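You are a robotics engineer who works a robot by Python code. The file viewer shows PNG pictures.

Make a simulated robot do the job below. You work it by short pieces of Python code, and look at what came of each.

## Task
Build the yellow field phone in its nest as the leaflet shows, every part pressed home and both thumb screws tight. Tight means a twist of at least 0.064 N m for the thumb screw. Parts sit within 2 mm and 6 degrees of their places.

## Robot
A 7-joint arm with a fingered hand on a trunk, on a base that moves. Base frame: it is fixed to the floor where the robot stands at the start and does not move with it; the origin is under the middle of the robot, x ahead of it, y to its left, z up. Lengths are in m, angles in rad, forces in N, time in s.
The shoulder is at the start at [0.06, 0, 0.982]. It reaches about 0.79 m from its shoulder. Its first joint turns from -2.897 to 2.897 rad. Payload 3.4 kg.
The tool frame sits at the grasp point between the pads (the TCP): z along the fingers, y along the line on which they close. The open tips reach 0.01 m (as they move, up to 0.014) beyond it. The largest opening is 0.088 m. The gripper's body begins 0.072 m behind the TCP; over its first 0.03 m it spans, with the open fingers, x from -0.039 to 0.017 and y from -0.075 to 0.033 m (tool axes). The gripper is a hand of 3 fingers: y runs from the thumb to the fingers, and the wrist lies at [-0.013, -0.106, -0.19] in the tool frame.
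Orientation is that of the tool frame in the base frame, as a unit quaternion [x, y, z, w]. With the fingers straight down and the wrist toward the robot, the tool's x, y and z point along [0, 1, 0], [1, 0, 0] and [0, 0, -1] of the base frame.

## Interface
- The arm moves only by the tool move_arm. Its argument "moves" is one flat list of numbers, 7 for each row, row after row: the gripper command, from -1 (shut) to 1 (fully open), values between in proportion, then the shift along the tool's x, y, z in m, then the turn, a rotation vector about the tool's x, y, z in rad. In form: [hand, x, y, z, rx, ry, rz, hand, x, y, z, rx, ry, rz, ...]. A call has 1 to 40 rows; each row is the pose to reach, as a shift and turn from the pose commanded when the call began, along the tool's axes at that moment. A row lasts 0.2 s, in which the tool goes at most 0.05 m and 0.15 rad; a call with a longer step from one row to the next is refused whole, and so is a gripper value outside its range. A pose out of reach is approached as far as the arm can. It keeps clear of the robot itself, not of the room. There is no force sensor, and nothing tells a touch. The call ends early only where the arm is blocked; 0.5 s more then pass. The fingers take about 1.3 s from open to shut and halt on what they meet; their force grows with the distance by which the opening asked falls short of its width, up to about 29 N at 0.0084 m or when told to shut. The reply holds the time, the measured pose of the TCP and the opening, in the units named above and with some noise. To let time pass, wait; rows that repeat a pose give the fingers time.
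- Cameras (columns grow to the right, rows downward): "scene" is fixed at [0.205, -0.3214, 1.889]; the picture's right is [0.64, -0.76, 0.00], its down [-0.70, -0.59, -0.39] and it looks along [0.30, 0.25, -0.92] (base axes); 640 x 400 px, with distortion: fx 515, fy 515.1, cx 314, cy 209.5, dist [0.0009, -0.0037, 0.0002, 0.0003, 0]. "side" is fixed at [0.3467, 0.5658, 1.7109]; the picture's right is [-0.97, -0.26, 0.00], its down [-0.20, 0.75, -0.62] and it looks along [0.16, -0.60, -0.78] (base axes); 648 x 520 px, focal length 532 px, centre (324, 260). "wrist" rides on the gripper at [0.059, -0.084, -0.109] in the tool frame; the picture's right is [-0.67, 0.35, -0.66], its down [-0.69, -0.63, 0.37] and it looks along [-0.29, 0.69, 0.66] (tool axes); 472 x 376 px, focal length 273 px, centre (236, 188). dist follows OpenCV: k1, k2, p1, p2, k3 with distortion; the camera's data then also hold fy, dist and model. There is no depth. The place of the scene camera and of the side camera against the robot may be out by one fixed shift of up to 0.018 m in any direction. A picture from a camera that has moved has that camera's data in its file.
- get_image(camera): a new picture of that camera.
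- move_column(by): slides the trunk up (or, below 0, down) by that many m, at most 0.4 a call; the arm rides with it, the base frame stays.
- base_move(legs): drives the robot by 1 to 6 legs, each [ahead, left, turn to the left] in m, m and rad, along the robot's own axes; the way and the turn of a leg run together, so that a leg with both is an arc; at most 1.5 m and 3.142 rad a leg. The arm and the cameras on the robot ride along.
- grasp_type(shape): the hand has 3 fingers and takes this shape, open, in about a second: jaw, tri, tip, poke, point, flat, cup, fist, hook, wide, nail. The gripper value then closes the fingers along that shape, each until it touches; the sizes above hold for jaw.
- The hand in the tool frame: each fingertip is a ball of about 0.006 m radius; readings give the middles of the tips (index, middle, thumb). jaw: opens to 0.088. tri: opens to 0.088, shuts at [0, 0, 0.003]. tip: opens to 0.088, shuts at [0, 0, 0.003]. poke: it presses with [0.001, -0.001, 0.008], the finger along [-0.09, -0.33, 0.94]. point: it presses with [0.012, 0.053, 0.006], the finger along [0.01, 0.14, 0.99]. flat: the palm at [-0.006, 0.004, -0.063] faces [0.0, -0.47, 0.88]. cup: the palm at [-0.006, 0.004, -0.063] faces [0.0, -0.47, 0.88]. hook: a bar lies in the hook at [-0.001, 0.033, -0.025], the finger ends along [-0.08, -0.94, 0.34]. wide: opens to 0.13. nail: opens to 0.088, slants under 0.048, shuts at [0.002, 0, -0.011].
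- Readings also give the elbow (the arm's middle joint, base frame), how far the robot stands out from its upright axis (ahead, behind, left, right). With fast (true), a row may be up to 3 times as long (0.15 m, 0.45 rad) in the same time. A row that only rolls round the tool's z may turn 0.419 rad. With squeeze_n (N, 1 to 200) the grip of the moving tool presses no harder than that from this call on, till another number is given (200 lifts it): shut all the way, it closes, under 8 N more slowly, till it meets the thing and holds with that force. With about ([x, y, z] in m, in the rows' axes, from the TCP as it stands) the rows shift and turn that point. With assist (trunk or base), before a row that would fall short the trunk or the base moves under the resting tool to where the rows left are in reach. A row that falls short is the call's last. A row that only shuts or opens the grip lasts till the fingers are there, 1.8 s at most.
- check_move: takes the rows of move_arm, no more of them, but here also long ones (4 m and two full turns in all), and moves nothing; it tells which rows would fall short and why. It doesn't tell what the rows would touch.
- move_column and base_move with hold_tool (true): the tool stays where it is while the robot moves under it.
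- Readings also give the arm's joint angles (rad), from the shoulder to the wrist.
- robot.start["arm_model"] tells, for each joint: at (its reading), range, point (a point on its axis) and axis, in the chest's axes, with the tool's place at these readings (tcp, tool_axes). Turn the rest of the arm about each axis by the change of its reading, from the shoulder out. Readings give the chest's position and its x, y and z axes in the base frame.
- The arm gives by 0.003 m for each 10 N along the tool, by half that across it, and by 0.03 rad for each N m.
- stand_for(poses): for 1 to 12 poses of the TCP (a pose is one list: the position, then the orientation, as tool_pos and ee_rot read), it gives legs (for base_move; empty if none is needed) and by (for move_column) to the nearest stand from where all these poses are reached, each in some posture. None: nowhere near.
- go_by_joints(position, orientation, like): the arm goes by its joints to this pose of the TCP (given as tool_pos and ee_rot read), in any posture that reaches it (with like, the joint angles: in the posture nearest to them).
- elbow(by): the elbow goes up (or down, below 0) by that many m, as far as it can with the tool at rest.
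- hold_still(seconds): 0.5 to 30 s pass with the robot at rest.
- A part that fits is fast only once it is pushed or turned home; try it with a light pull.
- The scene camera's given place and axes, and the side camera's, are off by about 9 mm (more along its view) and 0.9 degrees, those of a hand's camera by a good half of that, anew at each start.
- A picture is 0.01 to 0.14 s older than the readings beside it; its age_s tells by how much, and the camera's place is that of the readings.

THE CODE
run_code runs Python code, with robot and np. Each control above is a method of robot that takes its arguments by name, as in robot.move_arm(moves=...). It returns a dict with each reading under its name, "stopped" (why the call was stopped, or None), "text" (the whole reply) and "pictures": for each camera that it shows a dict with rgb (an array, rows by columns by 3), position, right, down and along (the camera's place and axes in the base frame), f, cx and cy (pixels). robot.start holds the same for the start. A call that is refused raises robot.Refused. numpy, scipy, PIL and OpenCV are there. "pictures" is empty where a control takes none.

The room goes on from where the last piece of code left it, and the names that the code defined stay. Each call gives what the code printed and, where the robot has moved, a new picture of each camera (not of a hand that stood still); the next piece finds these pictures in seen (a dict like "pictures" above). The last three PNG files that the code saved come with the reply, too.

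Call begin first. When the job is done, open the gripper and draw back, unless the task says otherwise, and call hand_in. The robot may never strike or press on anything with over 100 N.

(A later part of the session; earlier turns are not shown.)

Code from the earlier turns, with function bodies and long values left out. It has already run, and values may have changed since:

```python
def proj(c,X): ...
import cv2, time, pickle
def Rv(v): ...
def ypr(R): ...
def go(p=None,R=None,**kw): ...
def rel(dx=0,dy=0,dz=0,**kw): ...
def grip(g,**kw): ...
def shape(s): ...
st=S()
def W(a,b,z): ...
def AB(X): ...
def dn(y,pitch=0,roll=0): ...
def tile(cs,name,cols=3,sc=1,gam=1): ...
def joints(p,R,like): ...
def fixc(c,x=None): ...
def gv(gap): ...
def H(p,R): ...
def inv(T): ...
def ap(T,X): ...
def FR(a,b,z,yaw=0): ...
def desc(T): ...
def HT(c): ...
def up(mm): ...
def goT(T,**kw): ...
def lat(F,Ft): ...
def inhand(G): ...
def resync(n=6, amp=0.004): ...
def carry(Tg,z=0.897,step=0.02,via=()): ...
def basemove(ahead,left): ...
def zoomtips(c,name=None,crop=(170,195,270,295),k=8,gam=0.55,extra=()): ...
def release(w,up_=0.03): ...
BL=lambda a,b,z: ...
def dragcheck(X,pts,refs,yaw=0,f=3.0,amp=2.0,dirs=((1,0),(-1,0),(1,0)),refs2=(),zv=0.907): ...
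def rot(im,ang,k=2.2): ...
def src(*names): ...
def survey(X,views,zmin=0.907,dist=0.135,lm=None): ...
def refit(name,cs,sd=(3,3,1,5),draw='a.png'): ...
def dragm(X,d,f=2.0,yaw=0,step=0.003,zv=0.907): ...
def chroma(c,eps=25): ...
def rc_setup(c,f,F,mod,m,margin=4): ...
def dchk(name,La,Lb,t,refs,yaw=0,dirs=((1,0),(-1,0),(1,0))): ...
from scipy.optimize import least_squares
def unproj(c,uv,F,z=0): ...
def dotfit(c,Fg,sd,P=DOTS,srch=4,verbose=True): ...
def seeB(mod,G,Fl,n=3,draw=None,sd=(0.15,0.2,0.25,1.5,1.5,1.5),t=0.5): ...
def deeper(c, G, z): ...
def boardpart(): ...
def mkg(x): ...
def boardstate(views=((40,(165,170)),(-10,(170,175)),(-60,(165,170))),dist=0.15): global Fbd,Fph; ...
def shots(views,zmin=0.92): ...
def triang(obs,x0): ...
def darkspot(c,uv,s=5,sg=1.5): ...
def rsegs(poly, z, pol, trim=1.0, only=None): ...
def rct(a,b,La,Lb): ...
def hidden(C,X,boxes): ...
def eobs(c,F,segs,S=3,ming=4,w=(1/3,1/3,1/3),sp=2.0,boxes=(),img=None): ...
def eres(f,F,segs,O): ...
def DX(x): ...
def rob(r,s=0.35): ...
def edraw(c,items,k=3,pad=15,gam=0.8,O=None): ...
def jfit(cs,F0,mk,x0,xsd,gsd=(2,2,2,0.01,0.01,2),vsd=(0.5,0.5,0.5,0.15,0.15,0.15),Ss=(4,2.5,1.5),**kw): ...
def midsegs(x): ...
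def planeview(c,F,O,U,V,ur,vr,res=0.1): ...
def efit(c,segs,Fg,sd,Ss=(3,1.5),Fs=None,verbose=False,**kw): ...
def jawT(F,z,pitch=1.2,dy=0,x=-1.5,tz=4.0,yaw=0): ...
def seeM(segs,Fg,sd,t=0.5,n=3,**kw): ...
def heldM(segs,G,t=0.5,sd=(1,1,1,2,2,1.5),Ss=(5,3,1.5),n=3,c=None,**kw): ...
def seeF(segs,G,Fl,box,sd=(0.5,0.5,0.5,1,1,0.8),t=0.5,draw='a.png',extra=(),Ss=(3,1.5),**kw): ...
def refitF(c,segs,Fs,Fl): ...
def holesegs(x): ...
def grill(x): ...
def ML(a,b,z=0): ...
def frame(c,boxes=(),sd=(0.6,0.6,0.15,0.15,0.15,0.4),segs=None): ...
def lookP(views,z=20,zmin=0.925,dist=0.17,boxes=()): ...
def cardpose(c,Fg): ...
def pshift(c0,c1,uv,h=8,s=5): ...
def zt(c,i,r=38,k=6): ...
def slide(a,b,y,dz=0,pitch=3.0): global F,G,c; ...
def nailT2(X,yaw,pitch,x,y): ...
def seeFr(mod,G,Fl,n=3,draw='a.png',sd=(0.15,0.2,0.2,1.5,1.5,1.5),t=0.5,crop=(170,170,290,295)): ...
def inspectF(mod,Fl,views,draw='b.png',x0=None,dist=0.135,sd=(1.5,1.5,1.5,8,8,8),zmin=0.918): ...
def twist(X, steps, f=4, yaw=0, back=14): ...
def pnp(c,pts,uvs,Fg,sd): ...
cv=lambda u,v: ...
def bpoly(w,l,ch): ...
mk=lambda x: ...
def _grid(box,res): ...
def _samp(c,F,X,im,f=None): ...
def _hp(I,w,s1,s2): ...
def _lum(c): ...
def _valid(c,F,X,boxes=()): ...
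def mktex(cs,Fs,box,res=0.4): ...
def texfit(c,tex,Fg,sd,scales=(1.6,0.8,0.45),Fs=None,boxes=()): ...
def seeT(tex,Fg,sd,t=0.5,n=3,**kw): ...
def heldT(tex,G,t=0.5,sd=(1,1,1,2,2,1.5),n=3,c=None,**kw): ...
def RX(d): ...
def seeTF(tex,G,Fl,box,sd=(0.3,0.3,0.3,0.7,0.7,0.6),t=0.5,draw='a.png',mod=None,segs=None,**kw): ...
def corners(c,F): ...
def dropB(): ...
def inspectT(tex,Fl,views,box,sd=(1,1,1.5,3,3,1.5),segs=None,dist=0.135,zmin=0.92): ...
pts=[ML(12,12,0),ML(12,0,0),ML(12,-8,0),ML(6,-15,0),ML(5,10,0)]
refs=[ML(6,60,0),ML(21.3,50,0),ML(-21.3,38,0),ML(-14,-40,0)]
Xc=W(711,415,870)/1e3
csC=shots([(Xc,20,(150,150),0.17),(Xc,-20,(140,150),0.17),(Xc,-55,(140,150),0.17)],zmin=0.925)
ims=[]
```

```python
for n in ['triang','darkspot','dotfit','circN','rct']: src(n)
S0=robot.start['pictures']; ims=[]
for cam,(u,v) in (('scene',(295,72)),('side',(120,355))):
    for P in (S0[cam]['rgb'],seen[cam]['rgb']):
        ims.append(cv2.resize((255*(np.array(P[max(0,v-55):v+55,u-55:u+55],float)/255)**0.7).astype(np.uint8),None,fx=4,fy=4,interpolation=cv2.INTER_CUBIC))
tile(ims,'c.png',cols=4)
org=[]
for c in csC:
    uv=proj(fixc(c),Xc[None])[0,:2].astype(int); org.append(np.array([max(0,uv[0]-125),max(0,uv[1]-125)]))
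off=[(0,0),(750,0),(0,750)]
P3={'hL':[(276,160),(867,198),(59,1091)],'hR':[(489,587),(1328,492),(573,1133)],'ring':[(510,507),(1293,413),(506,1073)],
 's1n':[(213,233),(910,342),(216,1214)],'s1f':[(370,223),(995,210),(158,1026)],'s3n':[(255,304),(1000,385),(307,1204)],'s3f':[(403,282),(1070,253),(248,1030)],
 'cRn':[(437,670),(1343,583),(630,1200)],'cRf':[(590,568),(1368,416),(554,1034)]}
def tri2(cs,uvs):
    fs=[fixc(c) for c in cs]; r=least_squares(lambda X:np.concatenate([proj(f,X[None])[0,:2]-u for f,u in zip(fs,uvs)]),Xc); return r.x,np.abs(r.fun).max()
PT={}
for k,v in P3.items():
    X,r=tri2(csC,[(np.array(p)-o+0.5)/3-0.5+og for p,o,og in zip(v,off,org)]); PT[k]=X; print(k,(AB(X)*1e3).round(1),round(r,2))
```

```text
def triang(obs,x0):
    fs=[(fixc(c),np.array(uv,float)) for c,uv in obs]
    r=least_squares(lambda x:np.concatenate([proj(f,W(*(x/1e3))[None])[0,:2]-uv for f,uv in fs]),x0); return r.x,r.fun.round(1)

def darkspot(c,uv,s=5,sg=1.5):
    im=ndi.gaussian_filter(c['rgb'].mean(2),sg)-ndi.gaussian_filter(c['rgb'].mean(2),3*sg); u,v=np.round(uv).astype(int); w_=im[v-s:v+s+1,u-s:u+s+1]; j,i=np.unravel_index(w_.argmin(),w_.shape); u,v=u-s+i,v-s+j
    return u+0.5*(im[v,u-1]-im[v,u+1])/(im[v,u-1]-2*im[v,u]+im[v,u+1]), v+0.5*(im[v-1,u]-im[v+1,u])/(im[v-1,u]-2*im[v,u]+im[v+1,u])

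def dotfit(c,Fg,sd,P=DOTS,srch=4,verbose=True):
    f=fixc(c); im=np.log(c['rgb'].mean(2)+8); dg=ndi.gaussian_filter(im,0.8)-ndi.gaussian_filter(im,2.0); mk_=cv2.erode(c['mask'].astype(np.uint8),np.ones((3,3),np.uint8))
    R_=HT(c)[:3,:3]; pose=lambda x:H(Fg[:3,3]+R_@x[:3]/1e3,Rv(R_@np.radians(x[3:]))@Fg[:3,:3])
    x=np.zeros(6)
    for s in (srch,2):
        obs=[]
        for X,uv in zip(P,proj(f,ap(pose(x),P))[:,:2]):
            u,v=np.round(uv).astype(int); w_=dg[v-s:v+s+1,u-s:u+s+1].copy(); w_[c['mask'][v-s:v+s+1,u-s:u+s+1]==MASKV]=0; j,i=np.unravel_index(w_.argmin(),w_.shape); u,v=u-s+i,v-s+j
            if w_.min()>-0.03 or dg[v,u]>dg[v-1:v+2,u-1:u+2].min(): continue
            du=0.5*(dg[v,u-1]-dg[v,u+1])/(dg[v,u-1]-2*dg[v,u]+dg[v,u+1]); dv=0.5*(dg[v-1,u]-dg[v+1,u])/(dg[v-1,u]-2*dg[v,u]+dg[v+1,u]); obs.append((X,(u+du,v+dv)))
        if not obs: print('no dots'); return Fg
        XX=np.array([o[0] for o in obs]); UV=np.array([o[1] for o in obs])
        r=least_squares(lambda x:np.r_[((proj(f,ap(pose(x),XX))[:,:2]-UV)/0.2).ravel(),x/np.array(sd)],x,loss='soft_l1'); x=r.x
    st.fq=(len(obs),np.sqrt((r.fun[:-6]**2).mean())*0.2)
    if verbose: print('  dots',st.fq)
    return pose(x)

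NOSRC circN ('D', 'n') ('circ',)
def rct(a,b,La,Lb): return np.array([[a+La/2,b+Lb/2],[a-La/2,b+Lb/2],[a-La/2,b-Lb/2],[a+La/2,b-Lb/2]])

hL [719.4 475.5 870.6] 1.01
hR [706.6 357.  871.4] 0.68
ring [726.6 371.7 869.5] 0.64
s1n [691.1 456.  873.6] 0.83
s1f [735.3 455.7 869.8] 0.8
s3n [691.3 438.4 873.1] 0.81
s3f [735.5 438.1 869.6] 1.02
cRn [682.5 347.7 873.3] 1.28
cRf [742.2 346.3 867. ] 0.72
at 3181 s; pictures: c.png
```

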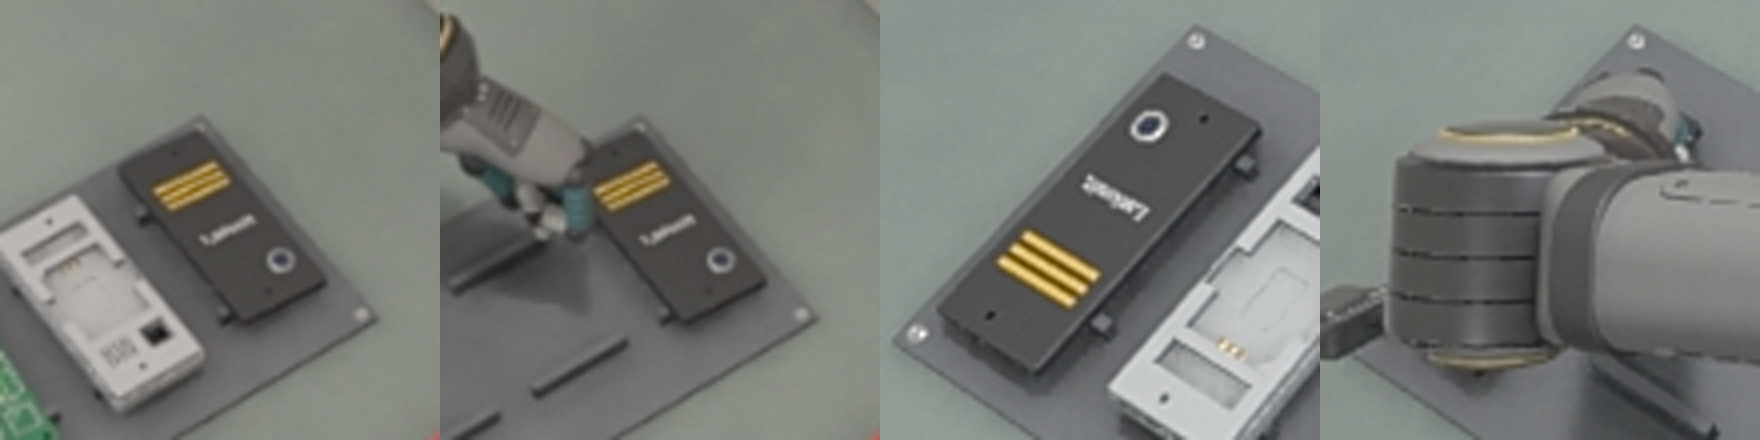

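```python
csC+=shots([(Xc+W(0,30,0)/1e3,0,(170,130),0.15),(Xc+W(0,-20,0)/1e3,35,(130,130),0.16),(Xc+W(0,-10,0)/1e3,-35,(140,110),0.17)],zmin=0.92)
def RY(d): return H(np.zeros(3),Rv(np.radians([0,d,0])))
Fc0=FR(713.0,415.8,871.0,-0.4)@RY(5.3)
def circ2(a,b,D,n=12): t=np.arange(n)*2*np.pi/n; return np.c_[a+D/2*np.cos(t),b+D/2*np.sin(t)]*1.0
def mkC(x):
    # x: stripe centre a, first b, pitch, length, width, ring a, ring b, ring D, ring d, outline w, outline l
    s=[]
    for i in range(3): s+=rsegs(rct(x[0],x[1]-i*x[2],x[3],x[4]),0.05,1,0.7)
    s+=rsegs(circ2(x[5],x[6],x[7]),0.05,1,0.2)+rsegs(circ2(x[5],x[6],x[8],8),0.05,-1,0.2)
    s+=rsegs(circ2(6,60,x[11],6),0,-1,0.1)+rsegs(circ2(-6,-59,x[11],6),0,-1,0.1)
    s+=rsegs(rct(0,0,x[9],x[10]),-0.3,-1,3,only='far')
    return s
xC,Fc,FsC,Os=jfit(csC,Fc0,mkC,[0,38,7,44,4,14,-44,16,11,61.6,139.6,4],[1,1,0.5,1,0.5,1,1,1,1,0.3,0.3,0.5],gsd=(2,2,2,2,2,2),vsd=(0.7,0.7,0.7,0.2,0.2,0.2),ming=2.5)
COV=mkC(xC)
tile([edraw(c,[(F,COV,(255,0,255))],k=2.2,gam=0.6) for c,F in zip(csC,FsC)],'b.png',cols=3)
```

```text
x [  0.42  38.5    7.01  44.6    3.41  14.21 -44.05  16.45  11.37  61.6  139.27   4.57] n 1566 mad 0.10 views [[-0.7, 0.3, 0.0], [0.2, -0.4, 0.5], [-0.2, -0.6, -0.4], [0.1, -0.3, 0.6], [-0.3, 1.1, 0.1], [1.1, -0.1, -0.9]]
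abz [713.68 415.86 870.45] yaw -0.57 tilt(about b,a) 5.50 -0.00
at 3191 s; pictures: scene, wrist, side, b.png
```

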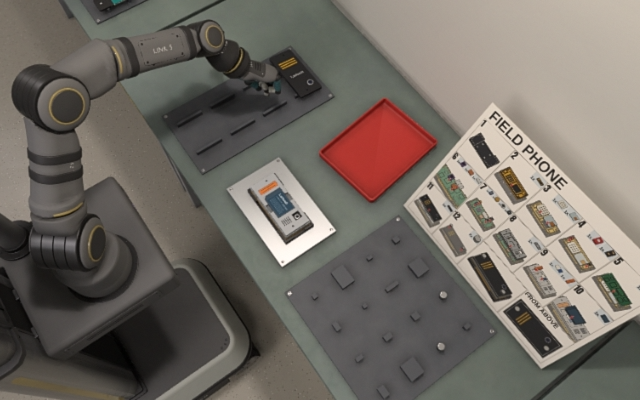

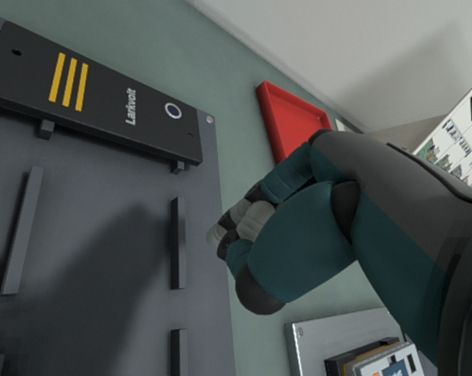

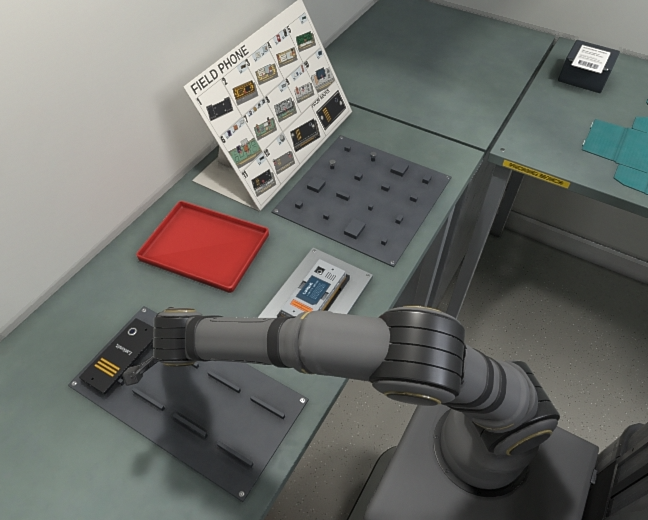

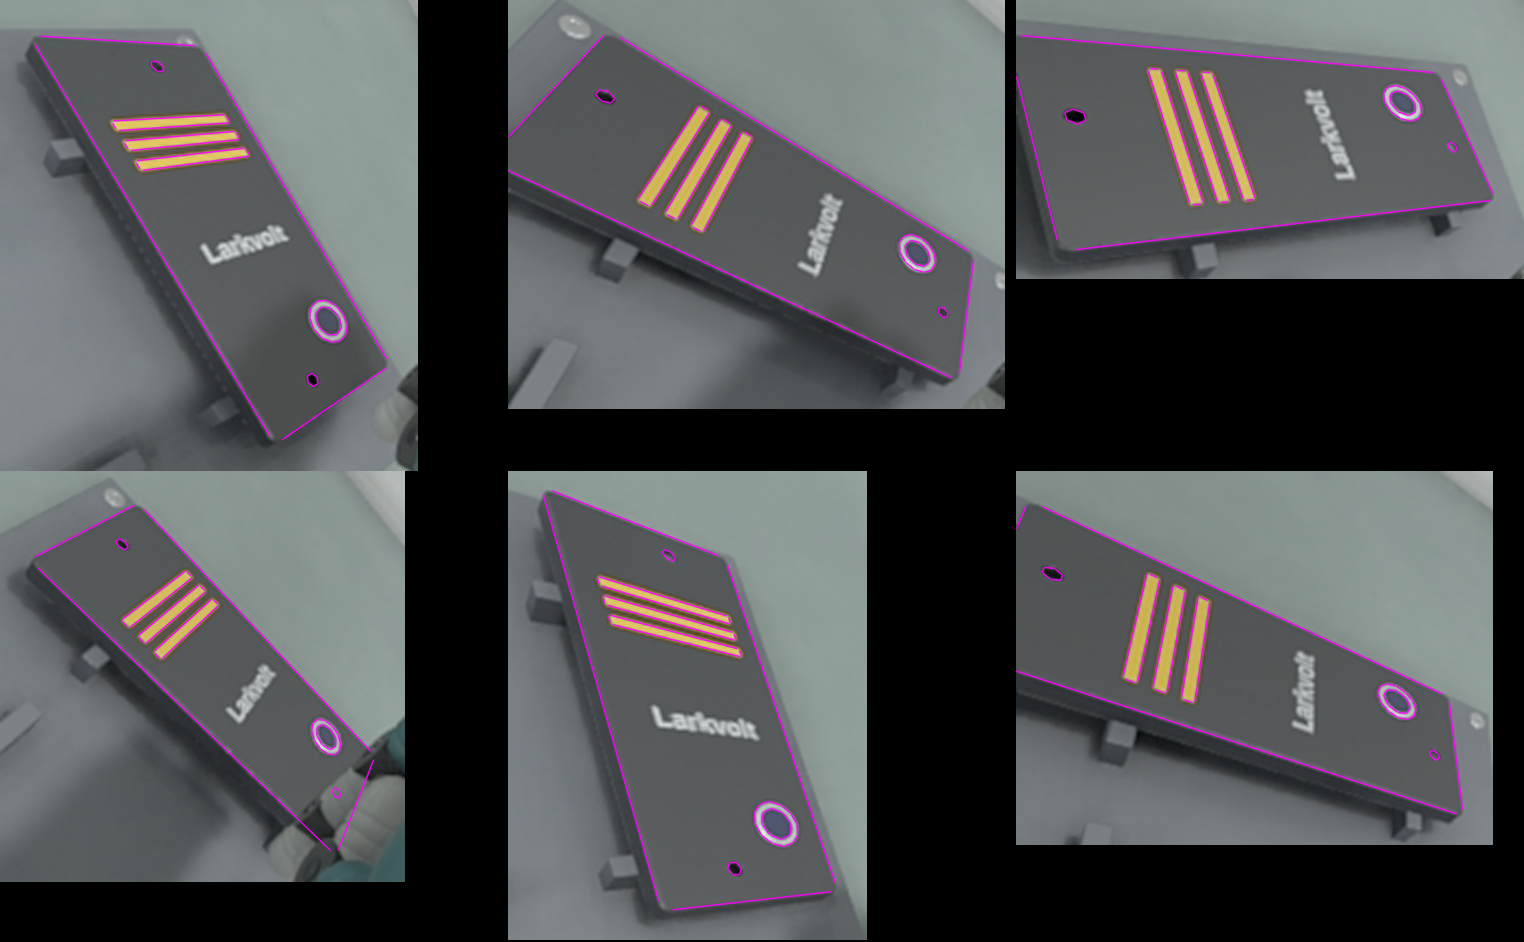

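```python
def pv(c,F,O,U,V,ur,vr,res=0.12,g=0.6):
    im=planeview(dict(c,rgb=np.clip(255*(c['rgb']/255)**g*1.3,0,255)),F,O,U,V,ur,vr,res); return im
ims=[pv(csC[i],FsC[i],(-31,0,0),(0,-1,0),(0,0,1),(-78,78),(-16,5)) for i in (0,1,3,4,5)]
for im in ims:
    for b in (-70,70): x=int((b+78)/0.12); cv2.line(im,(x,0),(x,im.shape[0]),(0,255,255),1)
tile(ims,'c.png',cols=1)
ims=[pv(csC[i],FsC[i],(0,0,0),(0,-1,0),(1,0,0),(-78,78),(-36,36),res=0.22) for i in (0,2,3,4)]
for im in ims: cv2.rectangle(im,(int(8/.22),int(5/.22)),(int(148/.22),int(67/.22)),(0,255,255),1)
tile(ims,'b.png',cols=2)
```

```text
at 3191 s; pictures: c.png, b.png
```

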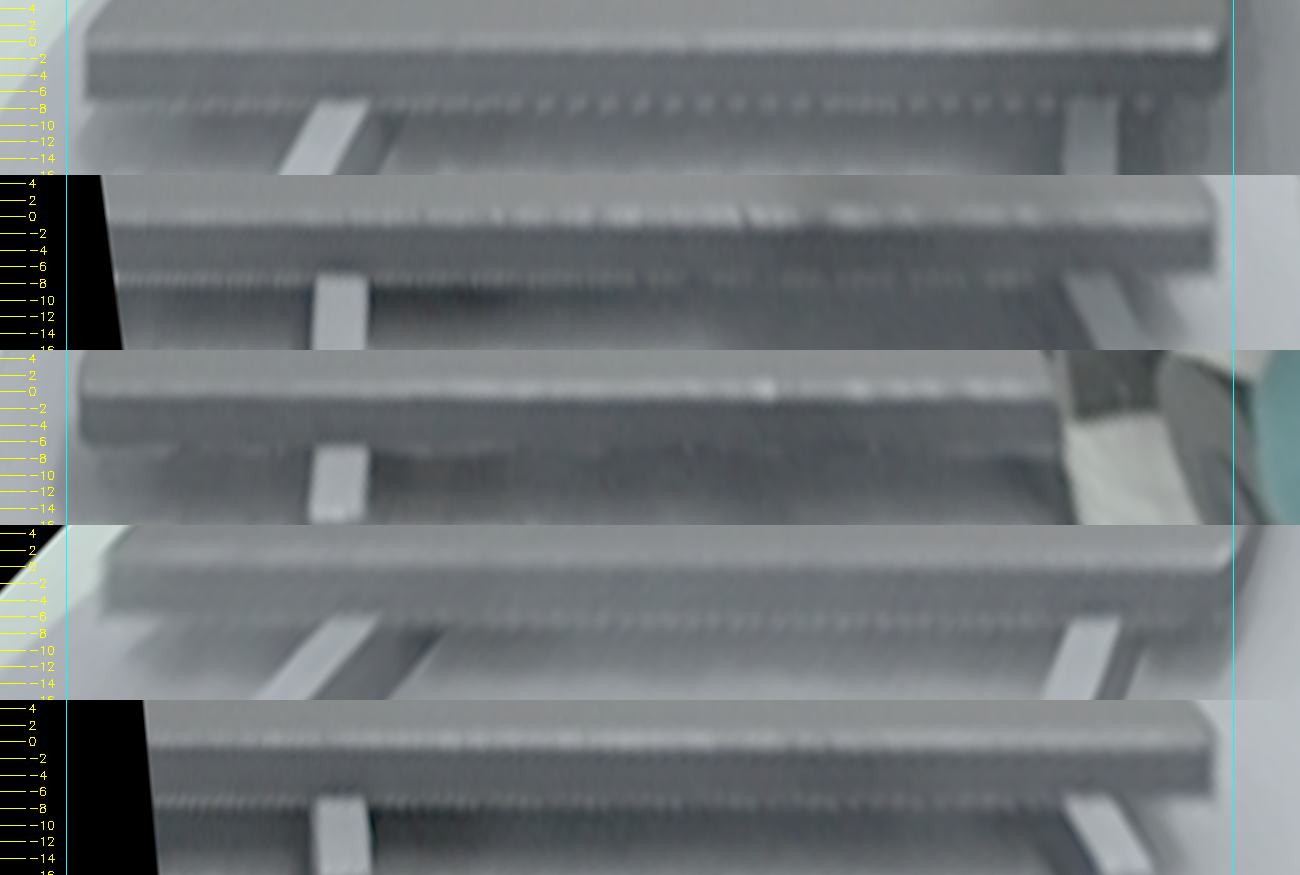

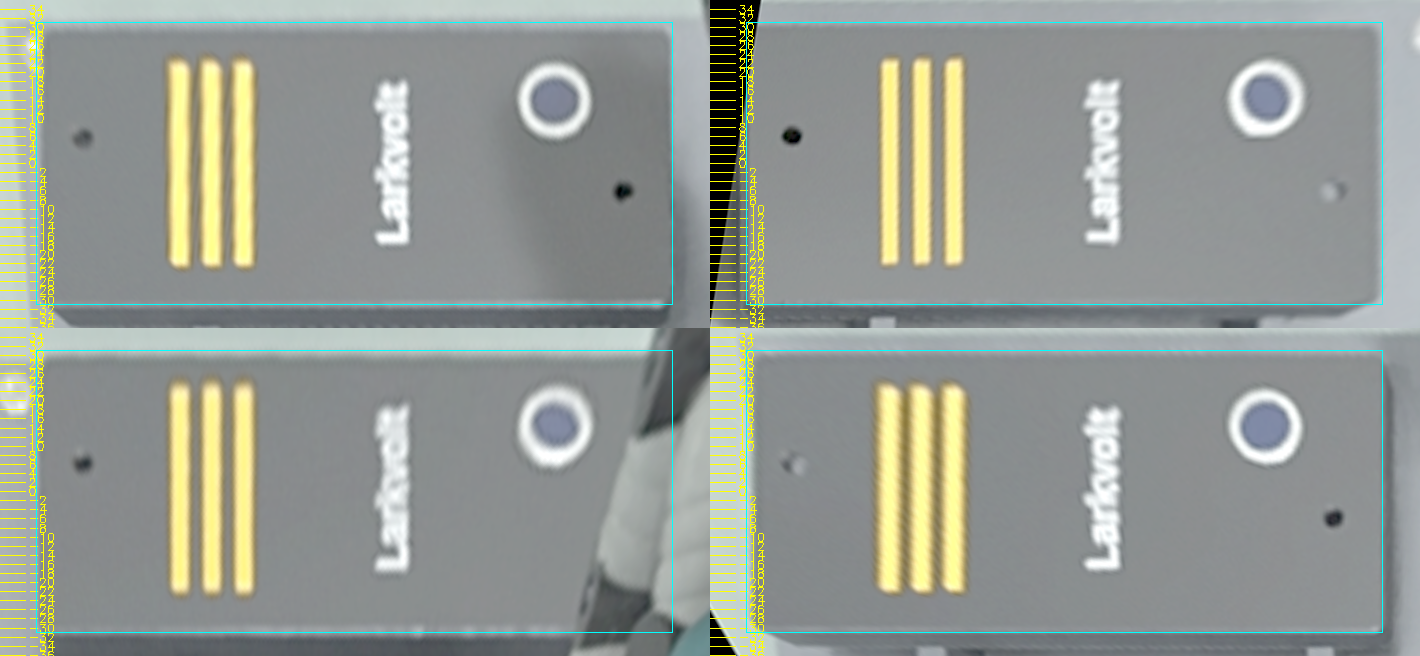

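```python
def mkC(x):
    s=[]
    for i in range(3): s+=rsegs(rct(x[0],x[1]-i*x[2],x[3],x[4]),x[12],1,0.7)
    s+=rsegs(circ2(x[5],x[6],x[7]),x[13],1,0.2)+rsegs(circ2(x[5],x[6],x[8],8),x[13],-1,0.2)
    s+=rsegs(circ2(6,60,x[11],6),0,-1,0.1)+rsegs(circ2(-6,-59,x[11],6),0,-1,0.1)
    s+=rsegs(rct(0,0,x[9],x[10]),-0.3,-1,3,only='far')
    return s
xC,Fc,FsC,Os=jfit(csC,Fc,mkC,list(xC*np.r_[0,np.ones(11)])+[0.2,0.2],[0.1,0.5,0.2,0.5,0.3,0.3,0.3,0.5,0.5,0.5,0.5,0.5,0.3,0.3],gsd=(1,1,1,1,1,1),vsd=(0.7,0.7,0.7,0.2,0.2,0.2),ming=2.5,Ss=(2,1.5))
COV=mkC(xC); mc=dict(poly=rct(0,0,62,140),t=7.0)
texC=mktex(csC,FsC,(-26,26,-64,64),res=0.5)
for c,F in zip(csC,FsC):
    F2=texfit(c,texC,F,(1,1,1,1,1,1)); print(lat(F2,F).round(2),st.fq)
go(np.r_[st.p[:2],0.93],dn(0)); shape('jaw'); grip(gv(0.074),squeeze_n=200)
def jawT2(F,z,pitch=0.8,dy=0,db=0,x=-1.5,tz=3.3):
    Fl_=FR(0,0,0,0); R=F[:3,:3]@Fl_[:3,:3].T@dn(0,pitch); return H(ap(F,np.array([dy,db,z])/1e3)-R@np.array([x,0,tz])/1e3,R)
Tg=jawT2(Fc,-3.5); print(ypr(Tg[:3,:3]))
carry(up(12)@Tg,0.93,0.04)
c,G,F=seeM(COV,Fc,(2,2,1.5,0.5,0.5,1),Ss=(5,3,1.5),ming=2.5); print(lat(F,Fc).round(2))
zoomtips(c,'a.png',crop=(60,60,400,376),k=3,gam=0.6,extra=[(F,mc)])
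```

```text
x [  0.01  38.42   6.99  44.62   3.4   14.05 -44.02  16.46  11.39  61.77 139.41   4.65   0.51   0.28] n 1565 mad 0.09 views [[-0.6, 0.2, -0.1], [0.2, -0.4, 0.5], [-0.3, -0.4, -0.3], [0.1, -0.3, 0.6], [-0.2, 1.0, -0.1], [0.9, -0.1, -0.7]]
abz [713.81 415.9  870.27] yaw -0.57 tilt(about b,a) 5.58 -0.01
[-0.34  0.17  0.03  0.13  0.22  0.21] (np.float64(1.0), np.float64(0.98))
[-0.14 -0.07 -0.2  -0.12  0.22 -0.06] (np.float64(1.0), np.float64(0.99))
[ 0.12 -0.27  0.03 -0.09  0.04  0.01] (np.float64(1.0), np.float64(0.97))
[ 0.28 -0.05 -0.02  0.05 -0.41 -0.  ] (np.float64(0.96), np.float64(0.98))
[ 0.24  0.3  -0.04  0.27 -0.01  0.08] (np.float64(1.0), np.float64(0.95))
[ 0.1  -0.11  0.07 -0.02 -0.12 -0.02] (np.float64(0.99), np.float64(0.98))
[-15.77  -4.77  -0.01]
  t 3198.9 in hand xyz [-0.9   3.72 11.89] tilt about y -0.1 about x 0.7 yaw 0.2 gap 0.0785 tips in part [[37.2, 6.1, 7.1], [39.0, -7.8, 9.5], [-47.4, 0.7, 8.6]] [185.    0.1]
[ 2.88  0.66  0.35 -0.11 -0.12  0.16]
at 3199 s; pictures: scene, wrist, side, a.png
```

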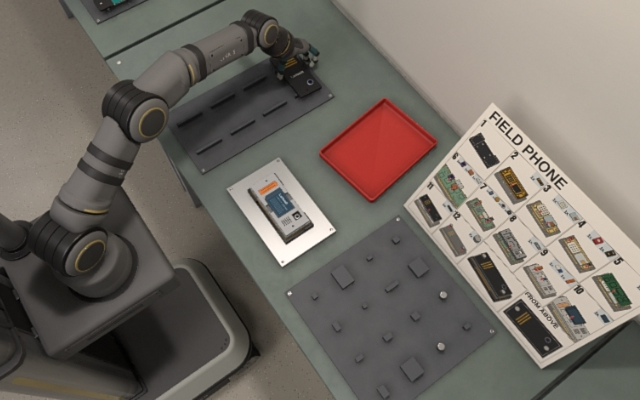

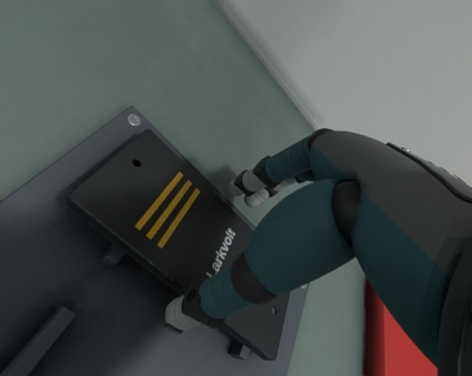

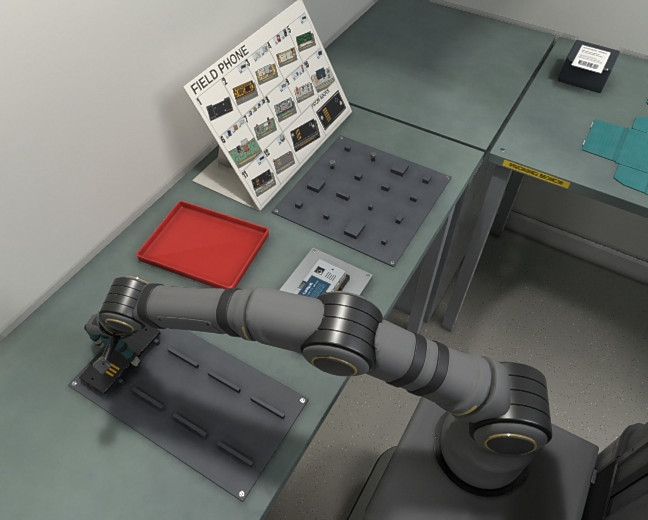

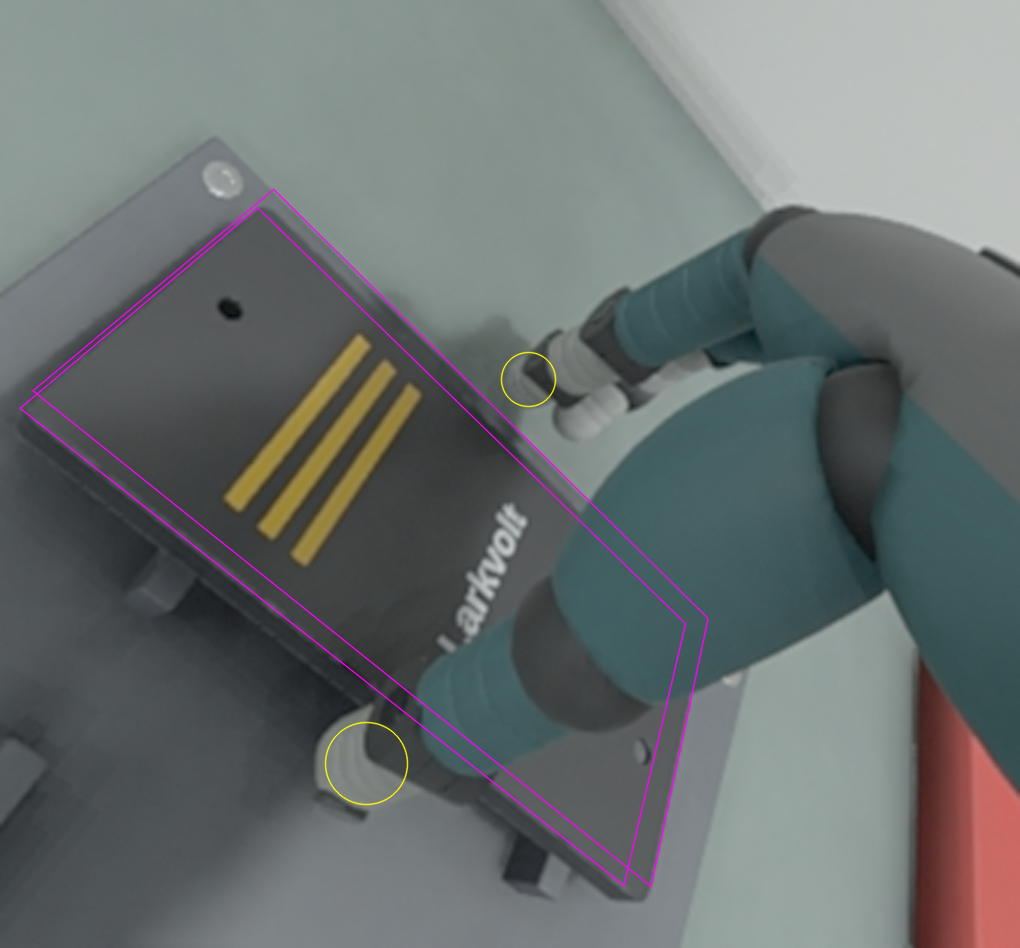

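```python
COVm=COV[:-4]
F=efit(c,COVm,Fc,(2,2,1.5,0.5,0.5,1),Ss=(4,2,1.5),ming=2.5); print(lat(F,Fc).round(2),st.fq)
F2=texfit(c,texC,Fc,(2,2,1.5,0.5,0.5,1)); print(lat(F2,Fc).round(2),st.fq,st.sdx.round(2))
G=inv(HT(c))@F2; print(inhand(G),(ap(inv(G),c['tips'])*1e3).round(1).tolist())
zoomtips(c,'a.png',crop=(40,60,400,376),k=3,gam=0.6,extra=[(F2,mc)])
```

```text
[-0.27  0.57  0.09 -0.32  0.09  0.08] (140, 0.0846296917271619)
[-0.65  0.48  0.32 -0.21  0.52 -0.07] (np.float64(0.69), np.float64(0.94)) [0.07 0.03 0.09 0.08 0.13 0.06]
in hand xyz [-1.09  0.19 11.86] tilt about y -0.2 about x 1.3 [[40.6, 6.4, 7.6], [42.5, -7.5, 9.9], [-44.0, 0.6, 8.1]]
at 3199 s; pictures: a.png
```

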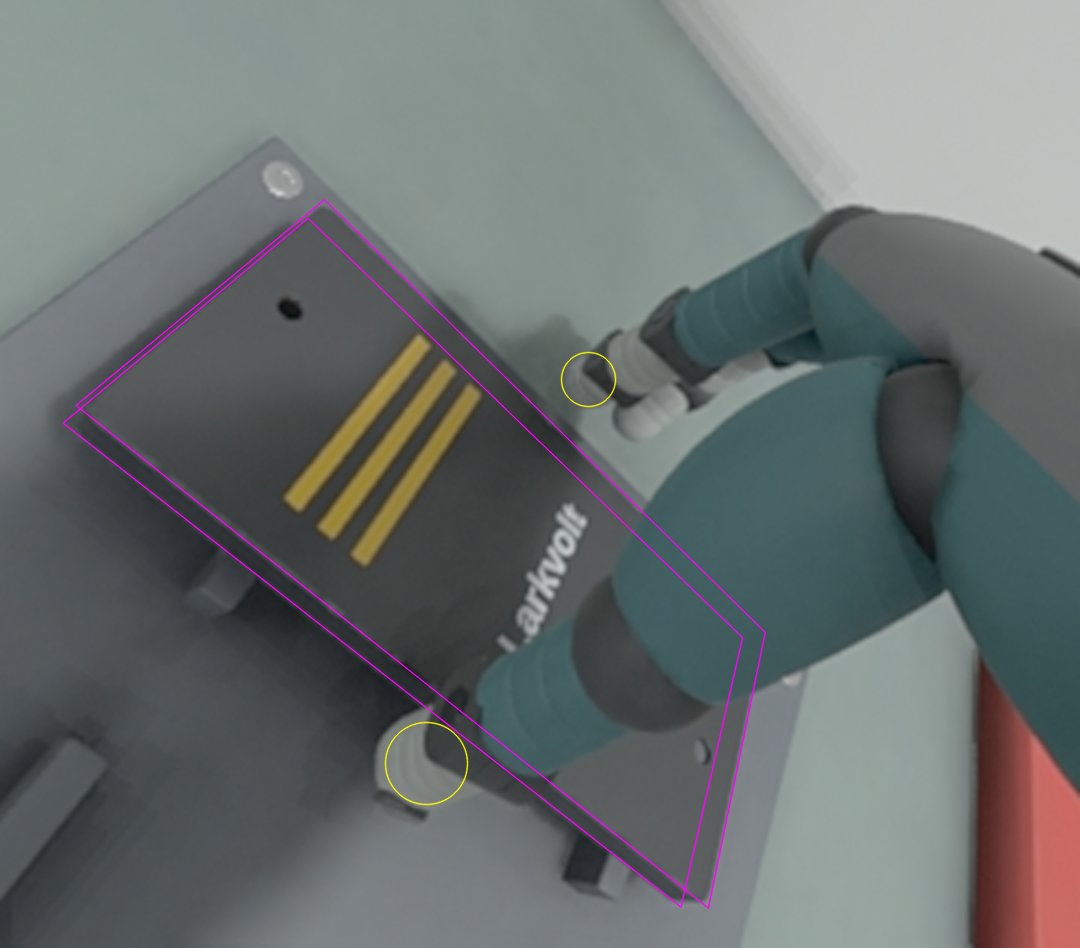

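```python
grip(gv(0.084),squeeze_n=200); grip(gv(0.072),squeeze_n=200)
goT(up(0.3)@Tg,step=0.003)
c,G,F=seeT(texC,Fc,(1.5,1.5,1,0.5,0.5,1))
zoomtips(c,'a.png',crop=(40,60,400,376),k=3,gam=0.6,extra=[(F,mc)])
```

```text
t 3202.0 in hand xyz [-1.79 -0.05 -0.16] tilt about y -0.2 about x 1.5 yaw -0.07 gap 0.074 tips [[41.4, 6.9, -2.0], [42.1, -7.7, -2.0], [-42.8, 1.9, -4.2]] [0.67 0.94]
at 3202 s; pictures: scene, wrist, side, a.png
```

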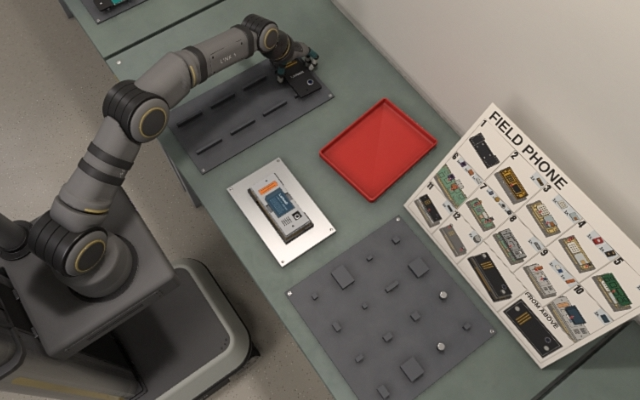

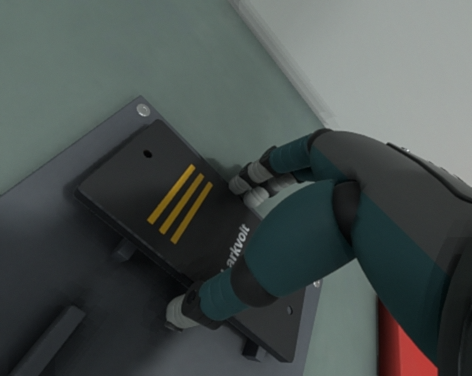

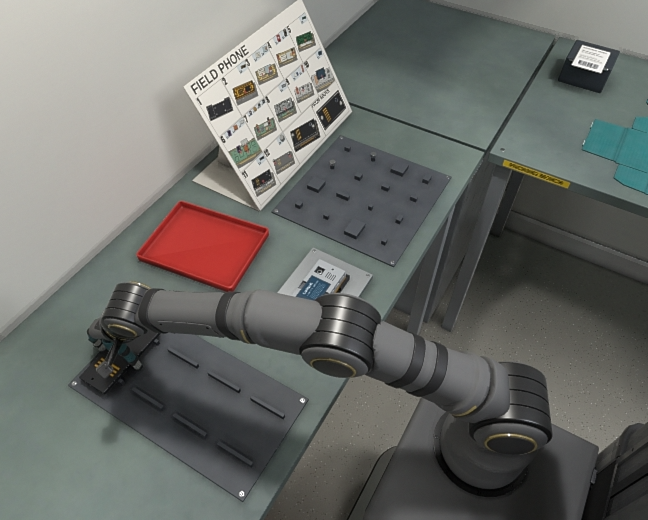

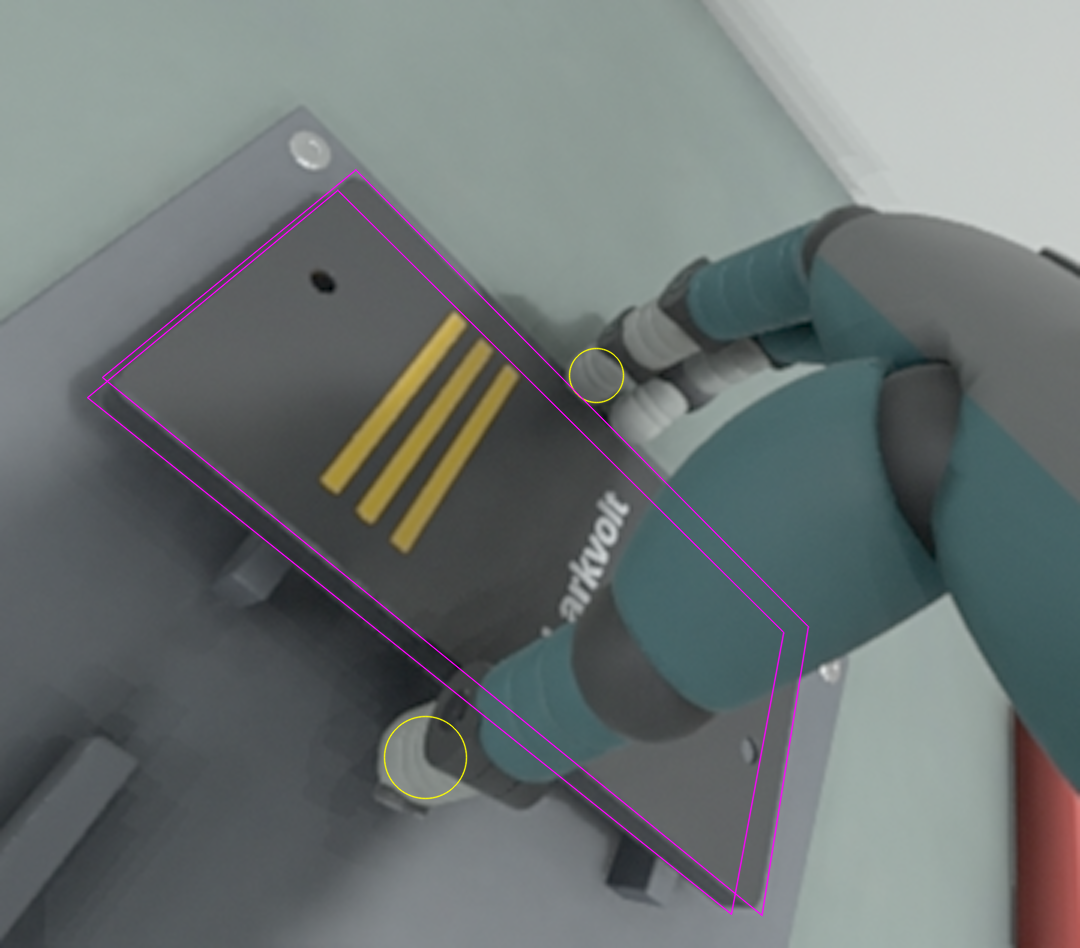

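```python
Tg=jawT2(Fc,-3.4,pitch=-0.6); goT(up(0.1)@Tg,step=0.002); c,G,F=seeT(texC,Fc,(1.5,1.5,1,0.5,0.5,1))
grip(-1,squeeze_n=8)
c,G,F=heldT(texC,G)
rel(dz=0.006,step=0.002)
c,G,F=heldT(texC,G); c,G,F=heldT(texC,G,t=1.5)
zoomtips(c,'a.png',crop=(40,60,400,376),k=3,gam=0.6,extra=[(F,mc)])
```

```text
t 3203.1 in hand xyz [-1.3  -0.47 -0.61] tilt about y -0.2 about x 0.2 yaw -0.09 gap 0.074 tips [[41.8, 6.5, -3.3], [42.5, -8.1, -3.4], [-42.4, 1.4, -3.7]] [0.67 0.94]
  t 3205.0 in hand xyz [-1.34 -1.54 -1.  ] tilt about y -0.4 about x 0.5 yaw 0.20 0.0597 [[34.7, 6.3, -3.5], [35.5, -7.1, -3.7], [-35.4, 1.8, -4.0]] [0.67 0.94]
  t 3207.2 in hand xyz [-0.81 -1.72 -1.12] tilt about y -3.9 about x 0.7 yaw -0.45 0.0595 [[34.8, 6.4, -3.2], [35.7, -6.9, -4.2], [-35.2, 1.1, -4.2]] [0.68 0.94]
  t 3208.7 in hand xyz [-0.82 -1.72 -1.11] tilt about y -3.9 about x 0.7 yaw -0.46 0.0595 [[34.8, 6.4, -3.2], [35.7, -6.9, -4.2], [-35.2, 1.1, -4.1]] [0.68 0.94]
at 3209 s; pictures: scene, wrist, side, a.png
```

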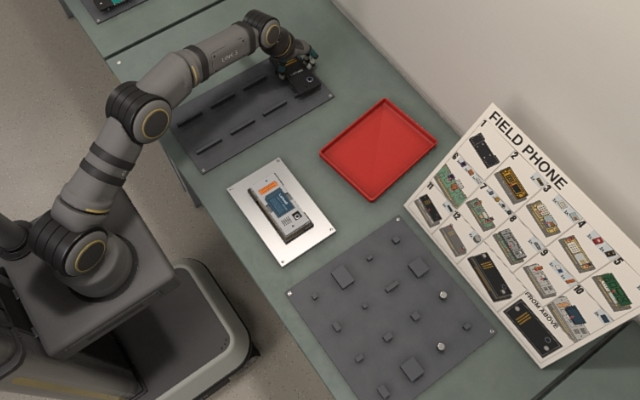

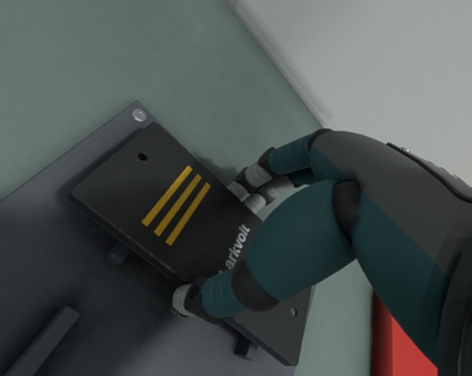

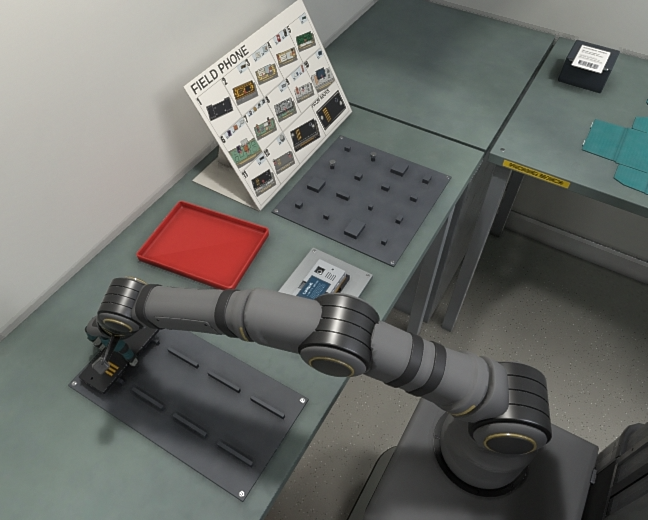

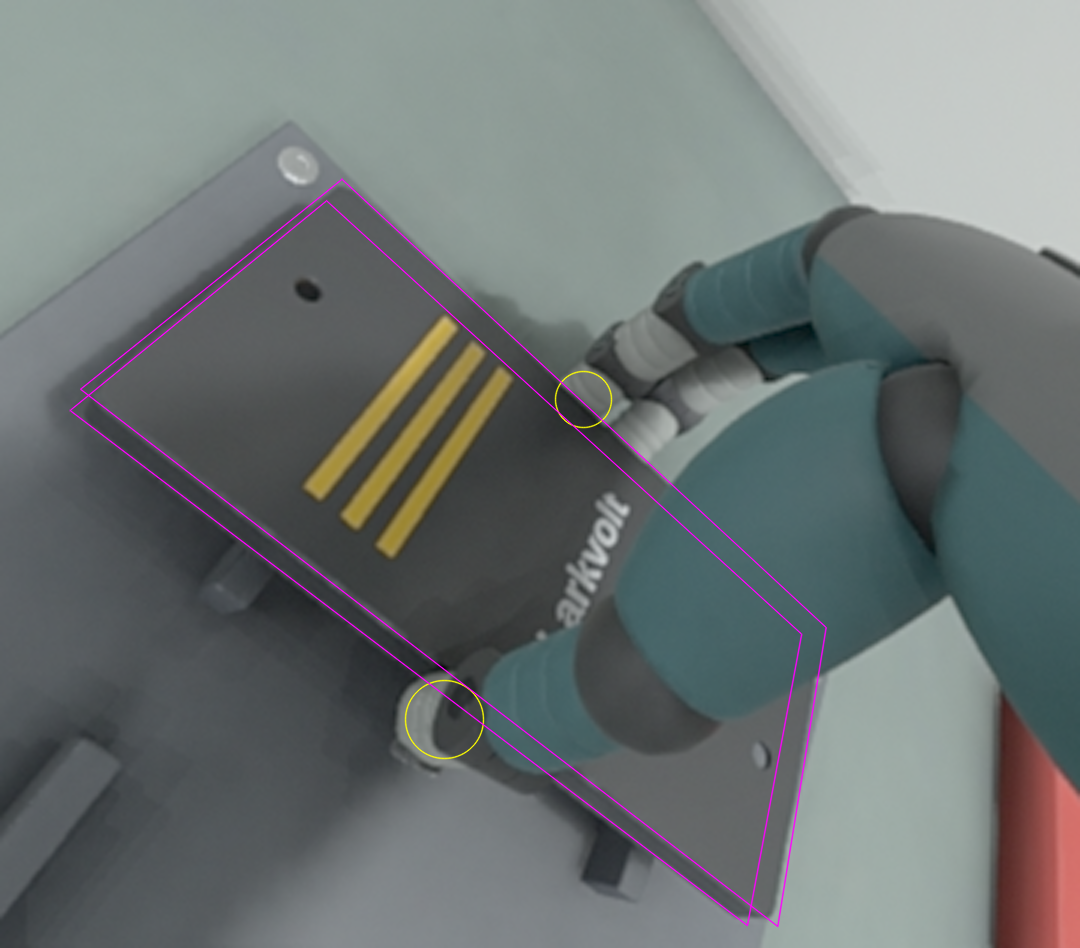

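```python
rel(dz=0.012,step=0.004)
c,G,F=heldT(texC,G)
Tl=FR(705,410,895,-0.5)@inv(G); goT(Tl,step=0.006); c,G,F=heldT(texC,G); c,G,F=heldT(texC,G,t=2); print(desc(F))
```

```text
t 3210.2 in hand xyz [-1.15 -2.01 -1.17] tilt about y -2.1 about x 0.7 yaw 0.20 0.0595 [[35.2, 6.2, -3.4], [35.9, -7.1, -4.0], [-34.9, 1.7, -4.3]] [0.68 0.93]
  t 3211.7 in hand xyz [-1.18 -1.96 -1.14] tilt about y -2.3 about x 0.8 yaw 0.18 0.0594 [[34.3, 6.2, -3.0], [35.9, -7.1, -3.9], [-35.0, 1.8, -4.3]] [0.68 0.91]
  t 3213.7 in hand xyz [-1.99 -1.71 -1.19] tilt about y 0.5 about x 0.7 yaw 0.49 0.0574 [[34.4, 7.0, -4.1], [35.6, -6.7, -3.7], [-34.8, 1.1, -5.1]] [0.67 0.91]
abz [705.1  410.04 895.66] yaw -0.40 tilt(about b,a) 0.22 2.57
at 3214 s; pictures: scene, wrist, side
```

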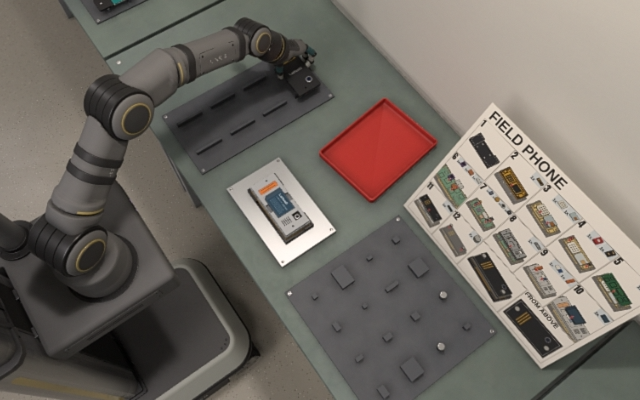

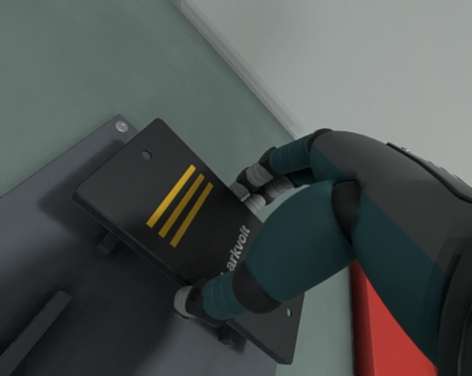

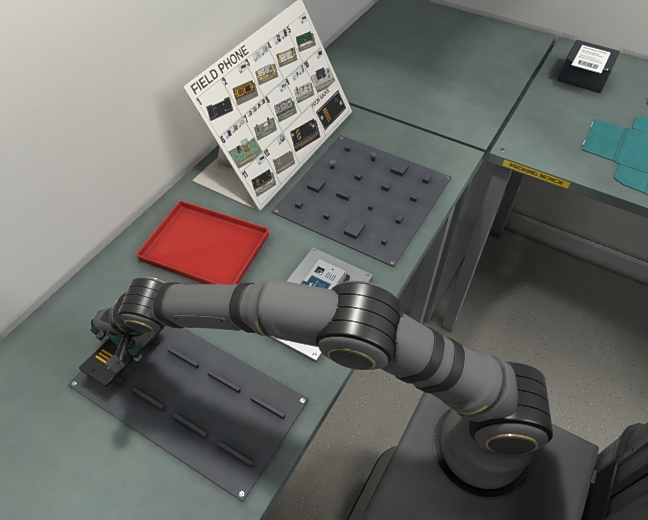

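```python
c,G,F=heldT(texC,G,t=0.5); c,G,F=heldT(texC,G,t=1.0); print((c['tips']*1e3).round(1).tolist())
zoomtips(c,'a.png',crop=(140,150,320,340),k=5,gam=0.55,extra=[(F,mc)])
```

```text
t 3214.2 in hand xyz [-2.01 -1.72 -1.22] tilt about y 0.5 about x 0.7 yaw 0.56 0.0574 [[34.4, 6.9, -4.2], [35.6, -6.7, -3.7], [-34.8, 1.2, -5.2]] [0.67 0.91]
  t 3215.2 in hand xyz [-1.88 -1.72 -1.19] tilt about y 0.5 about x 0.7 yaw 0.33 0.057 [[32.9, 6.5, -4.2], [35.6, -6.7, -3.7], [-35.0, 1.6, -3.5]] [0.67 0.91]
[[4.8, 31.1, 3.4], [-8.3, 33.9, 3.0], [-0.5, -36.8, 1.9]]
at 3215 s; pictures: scene, wrist, side, a.png
```

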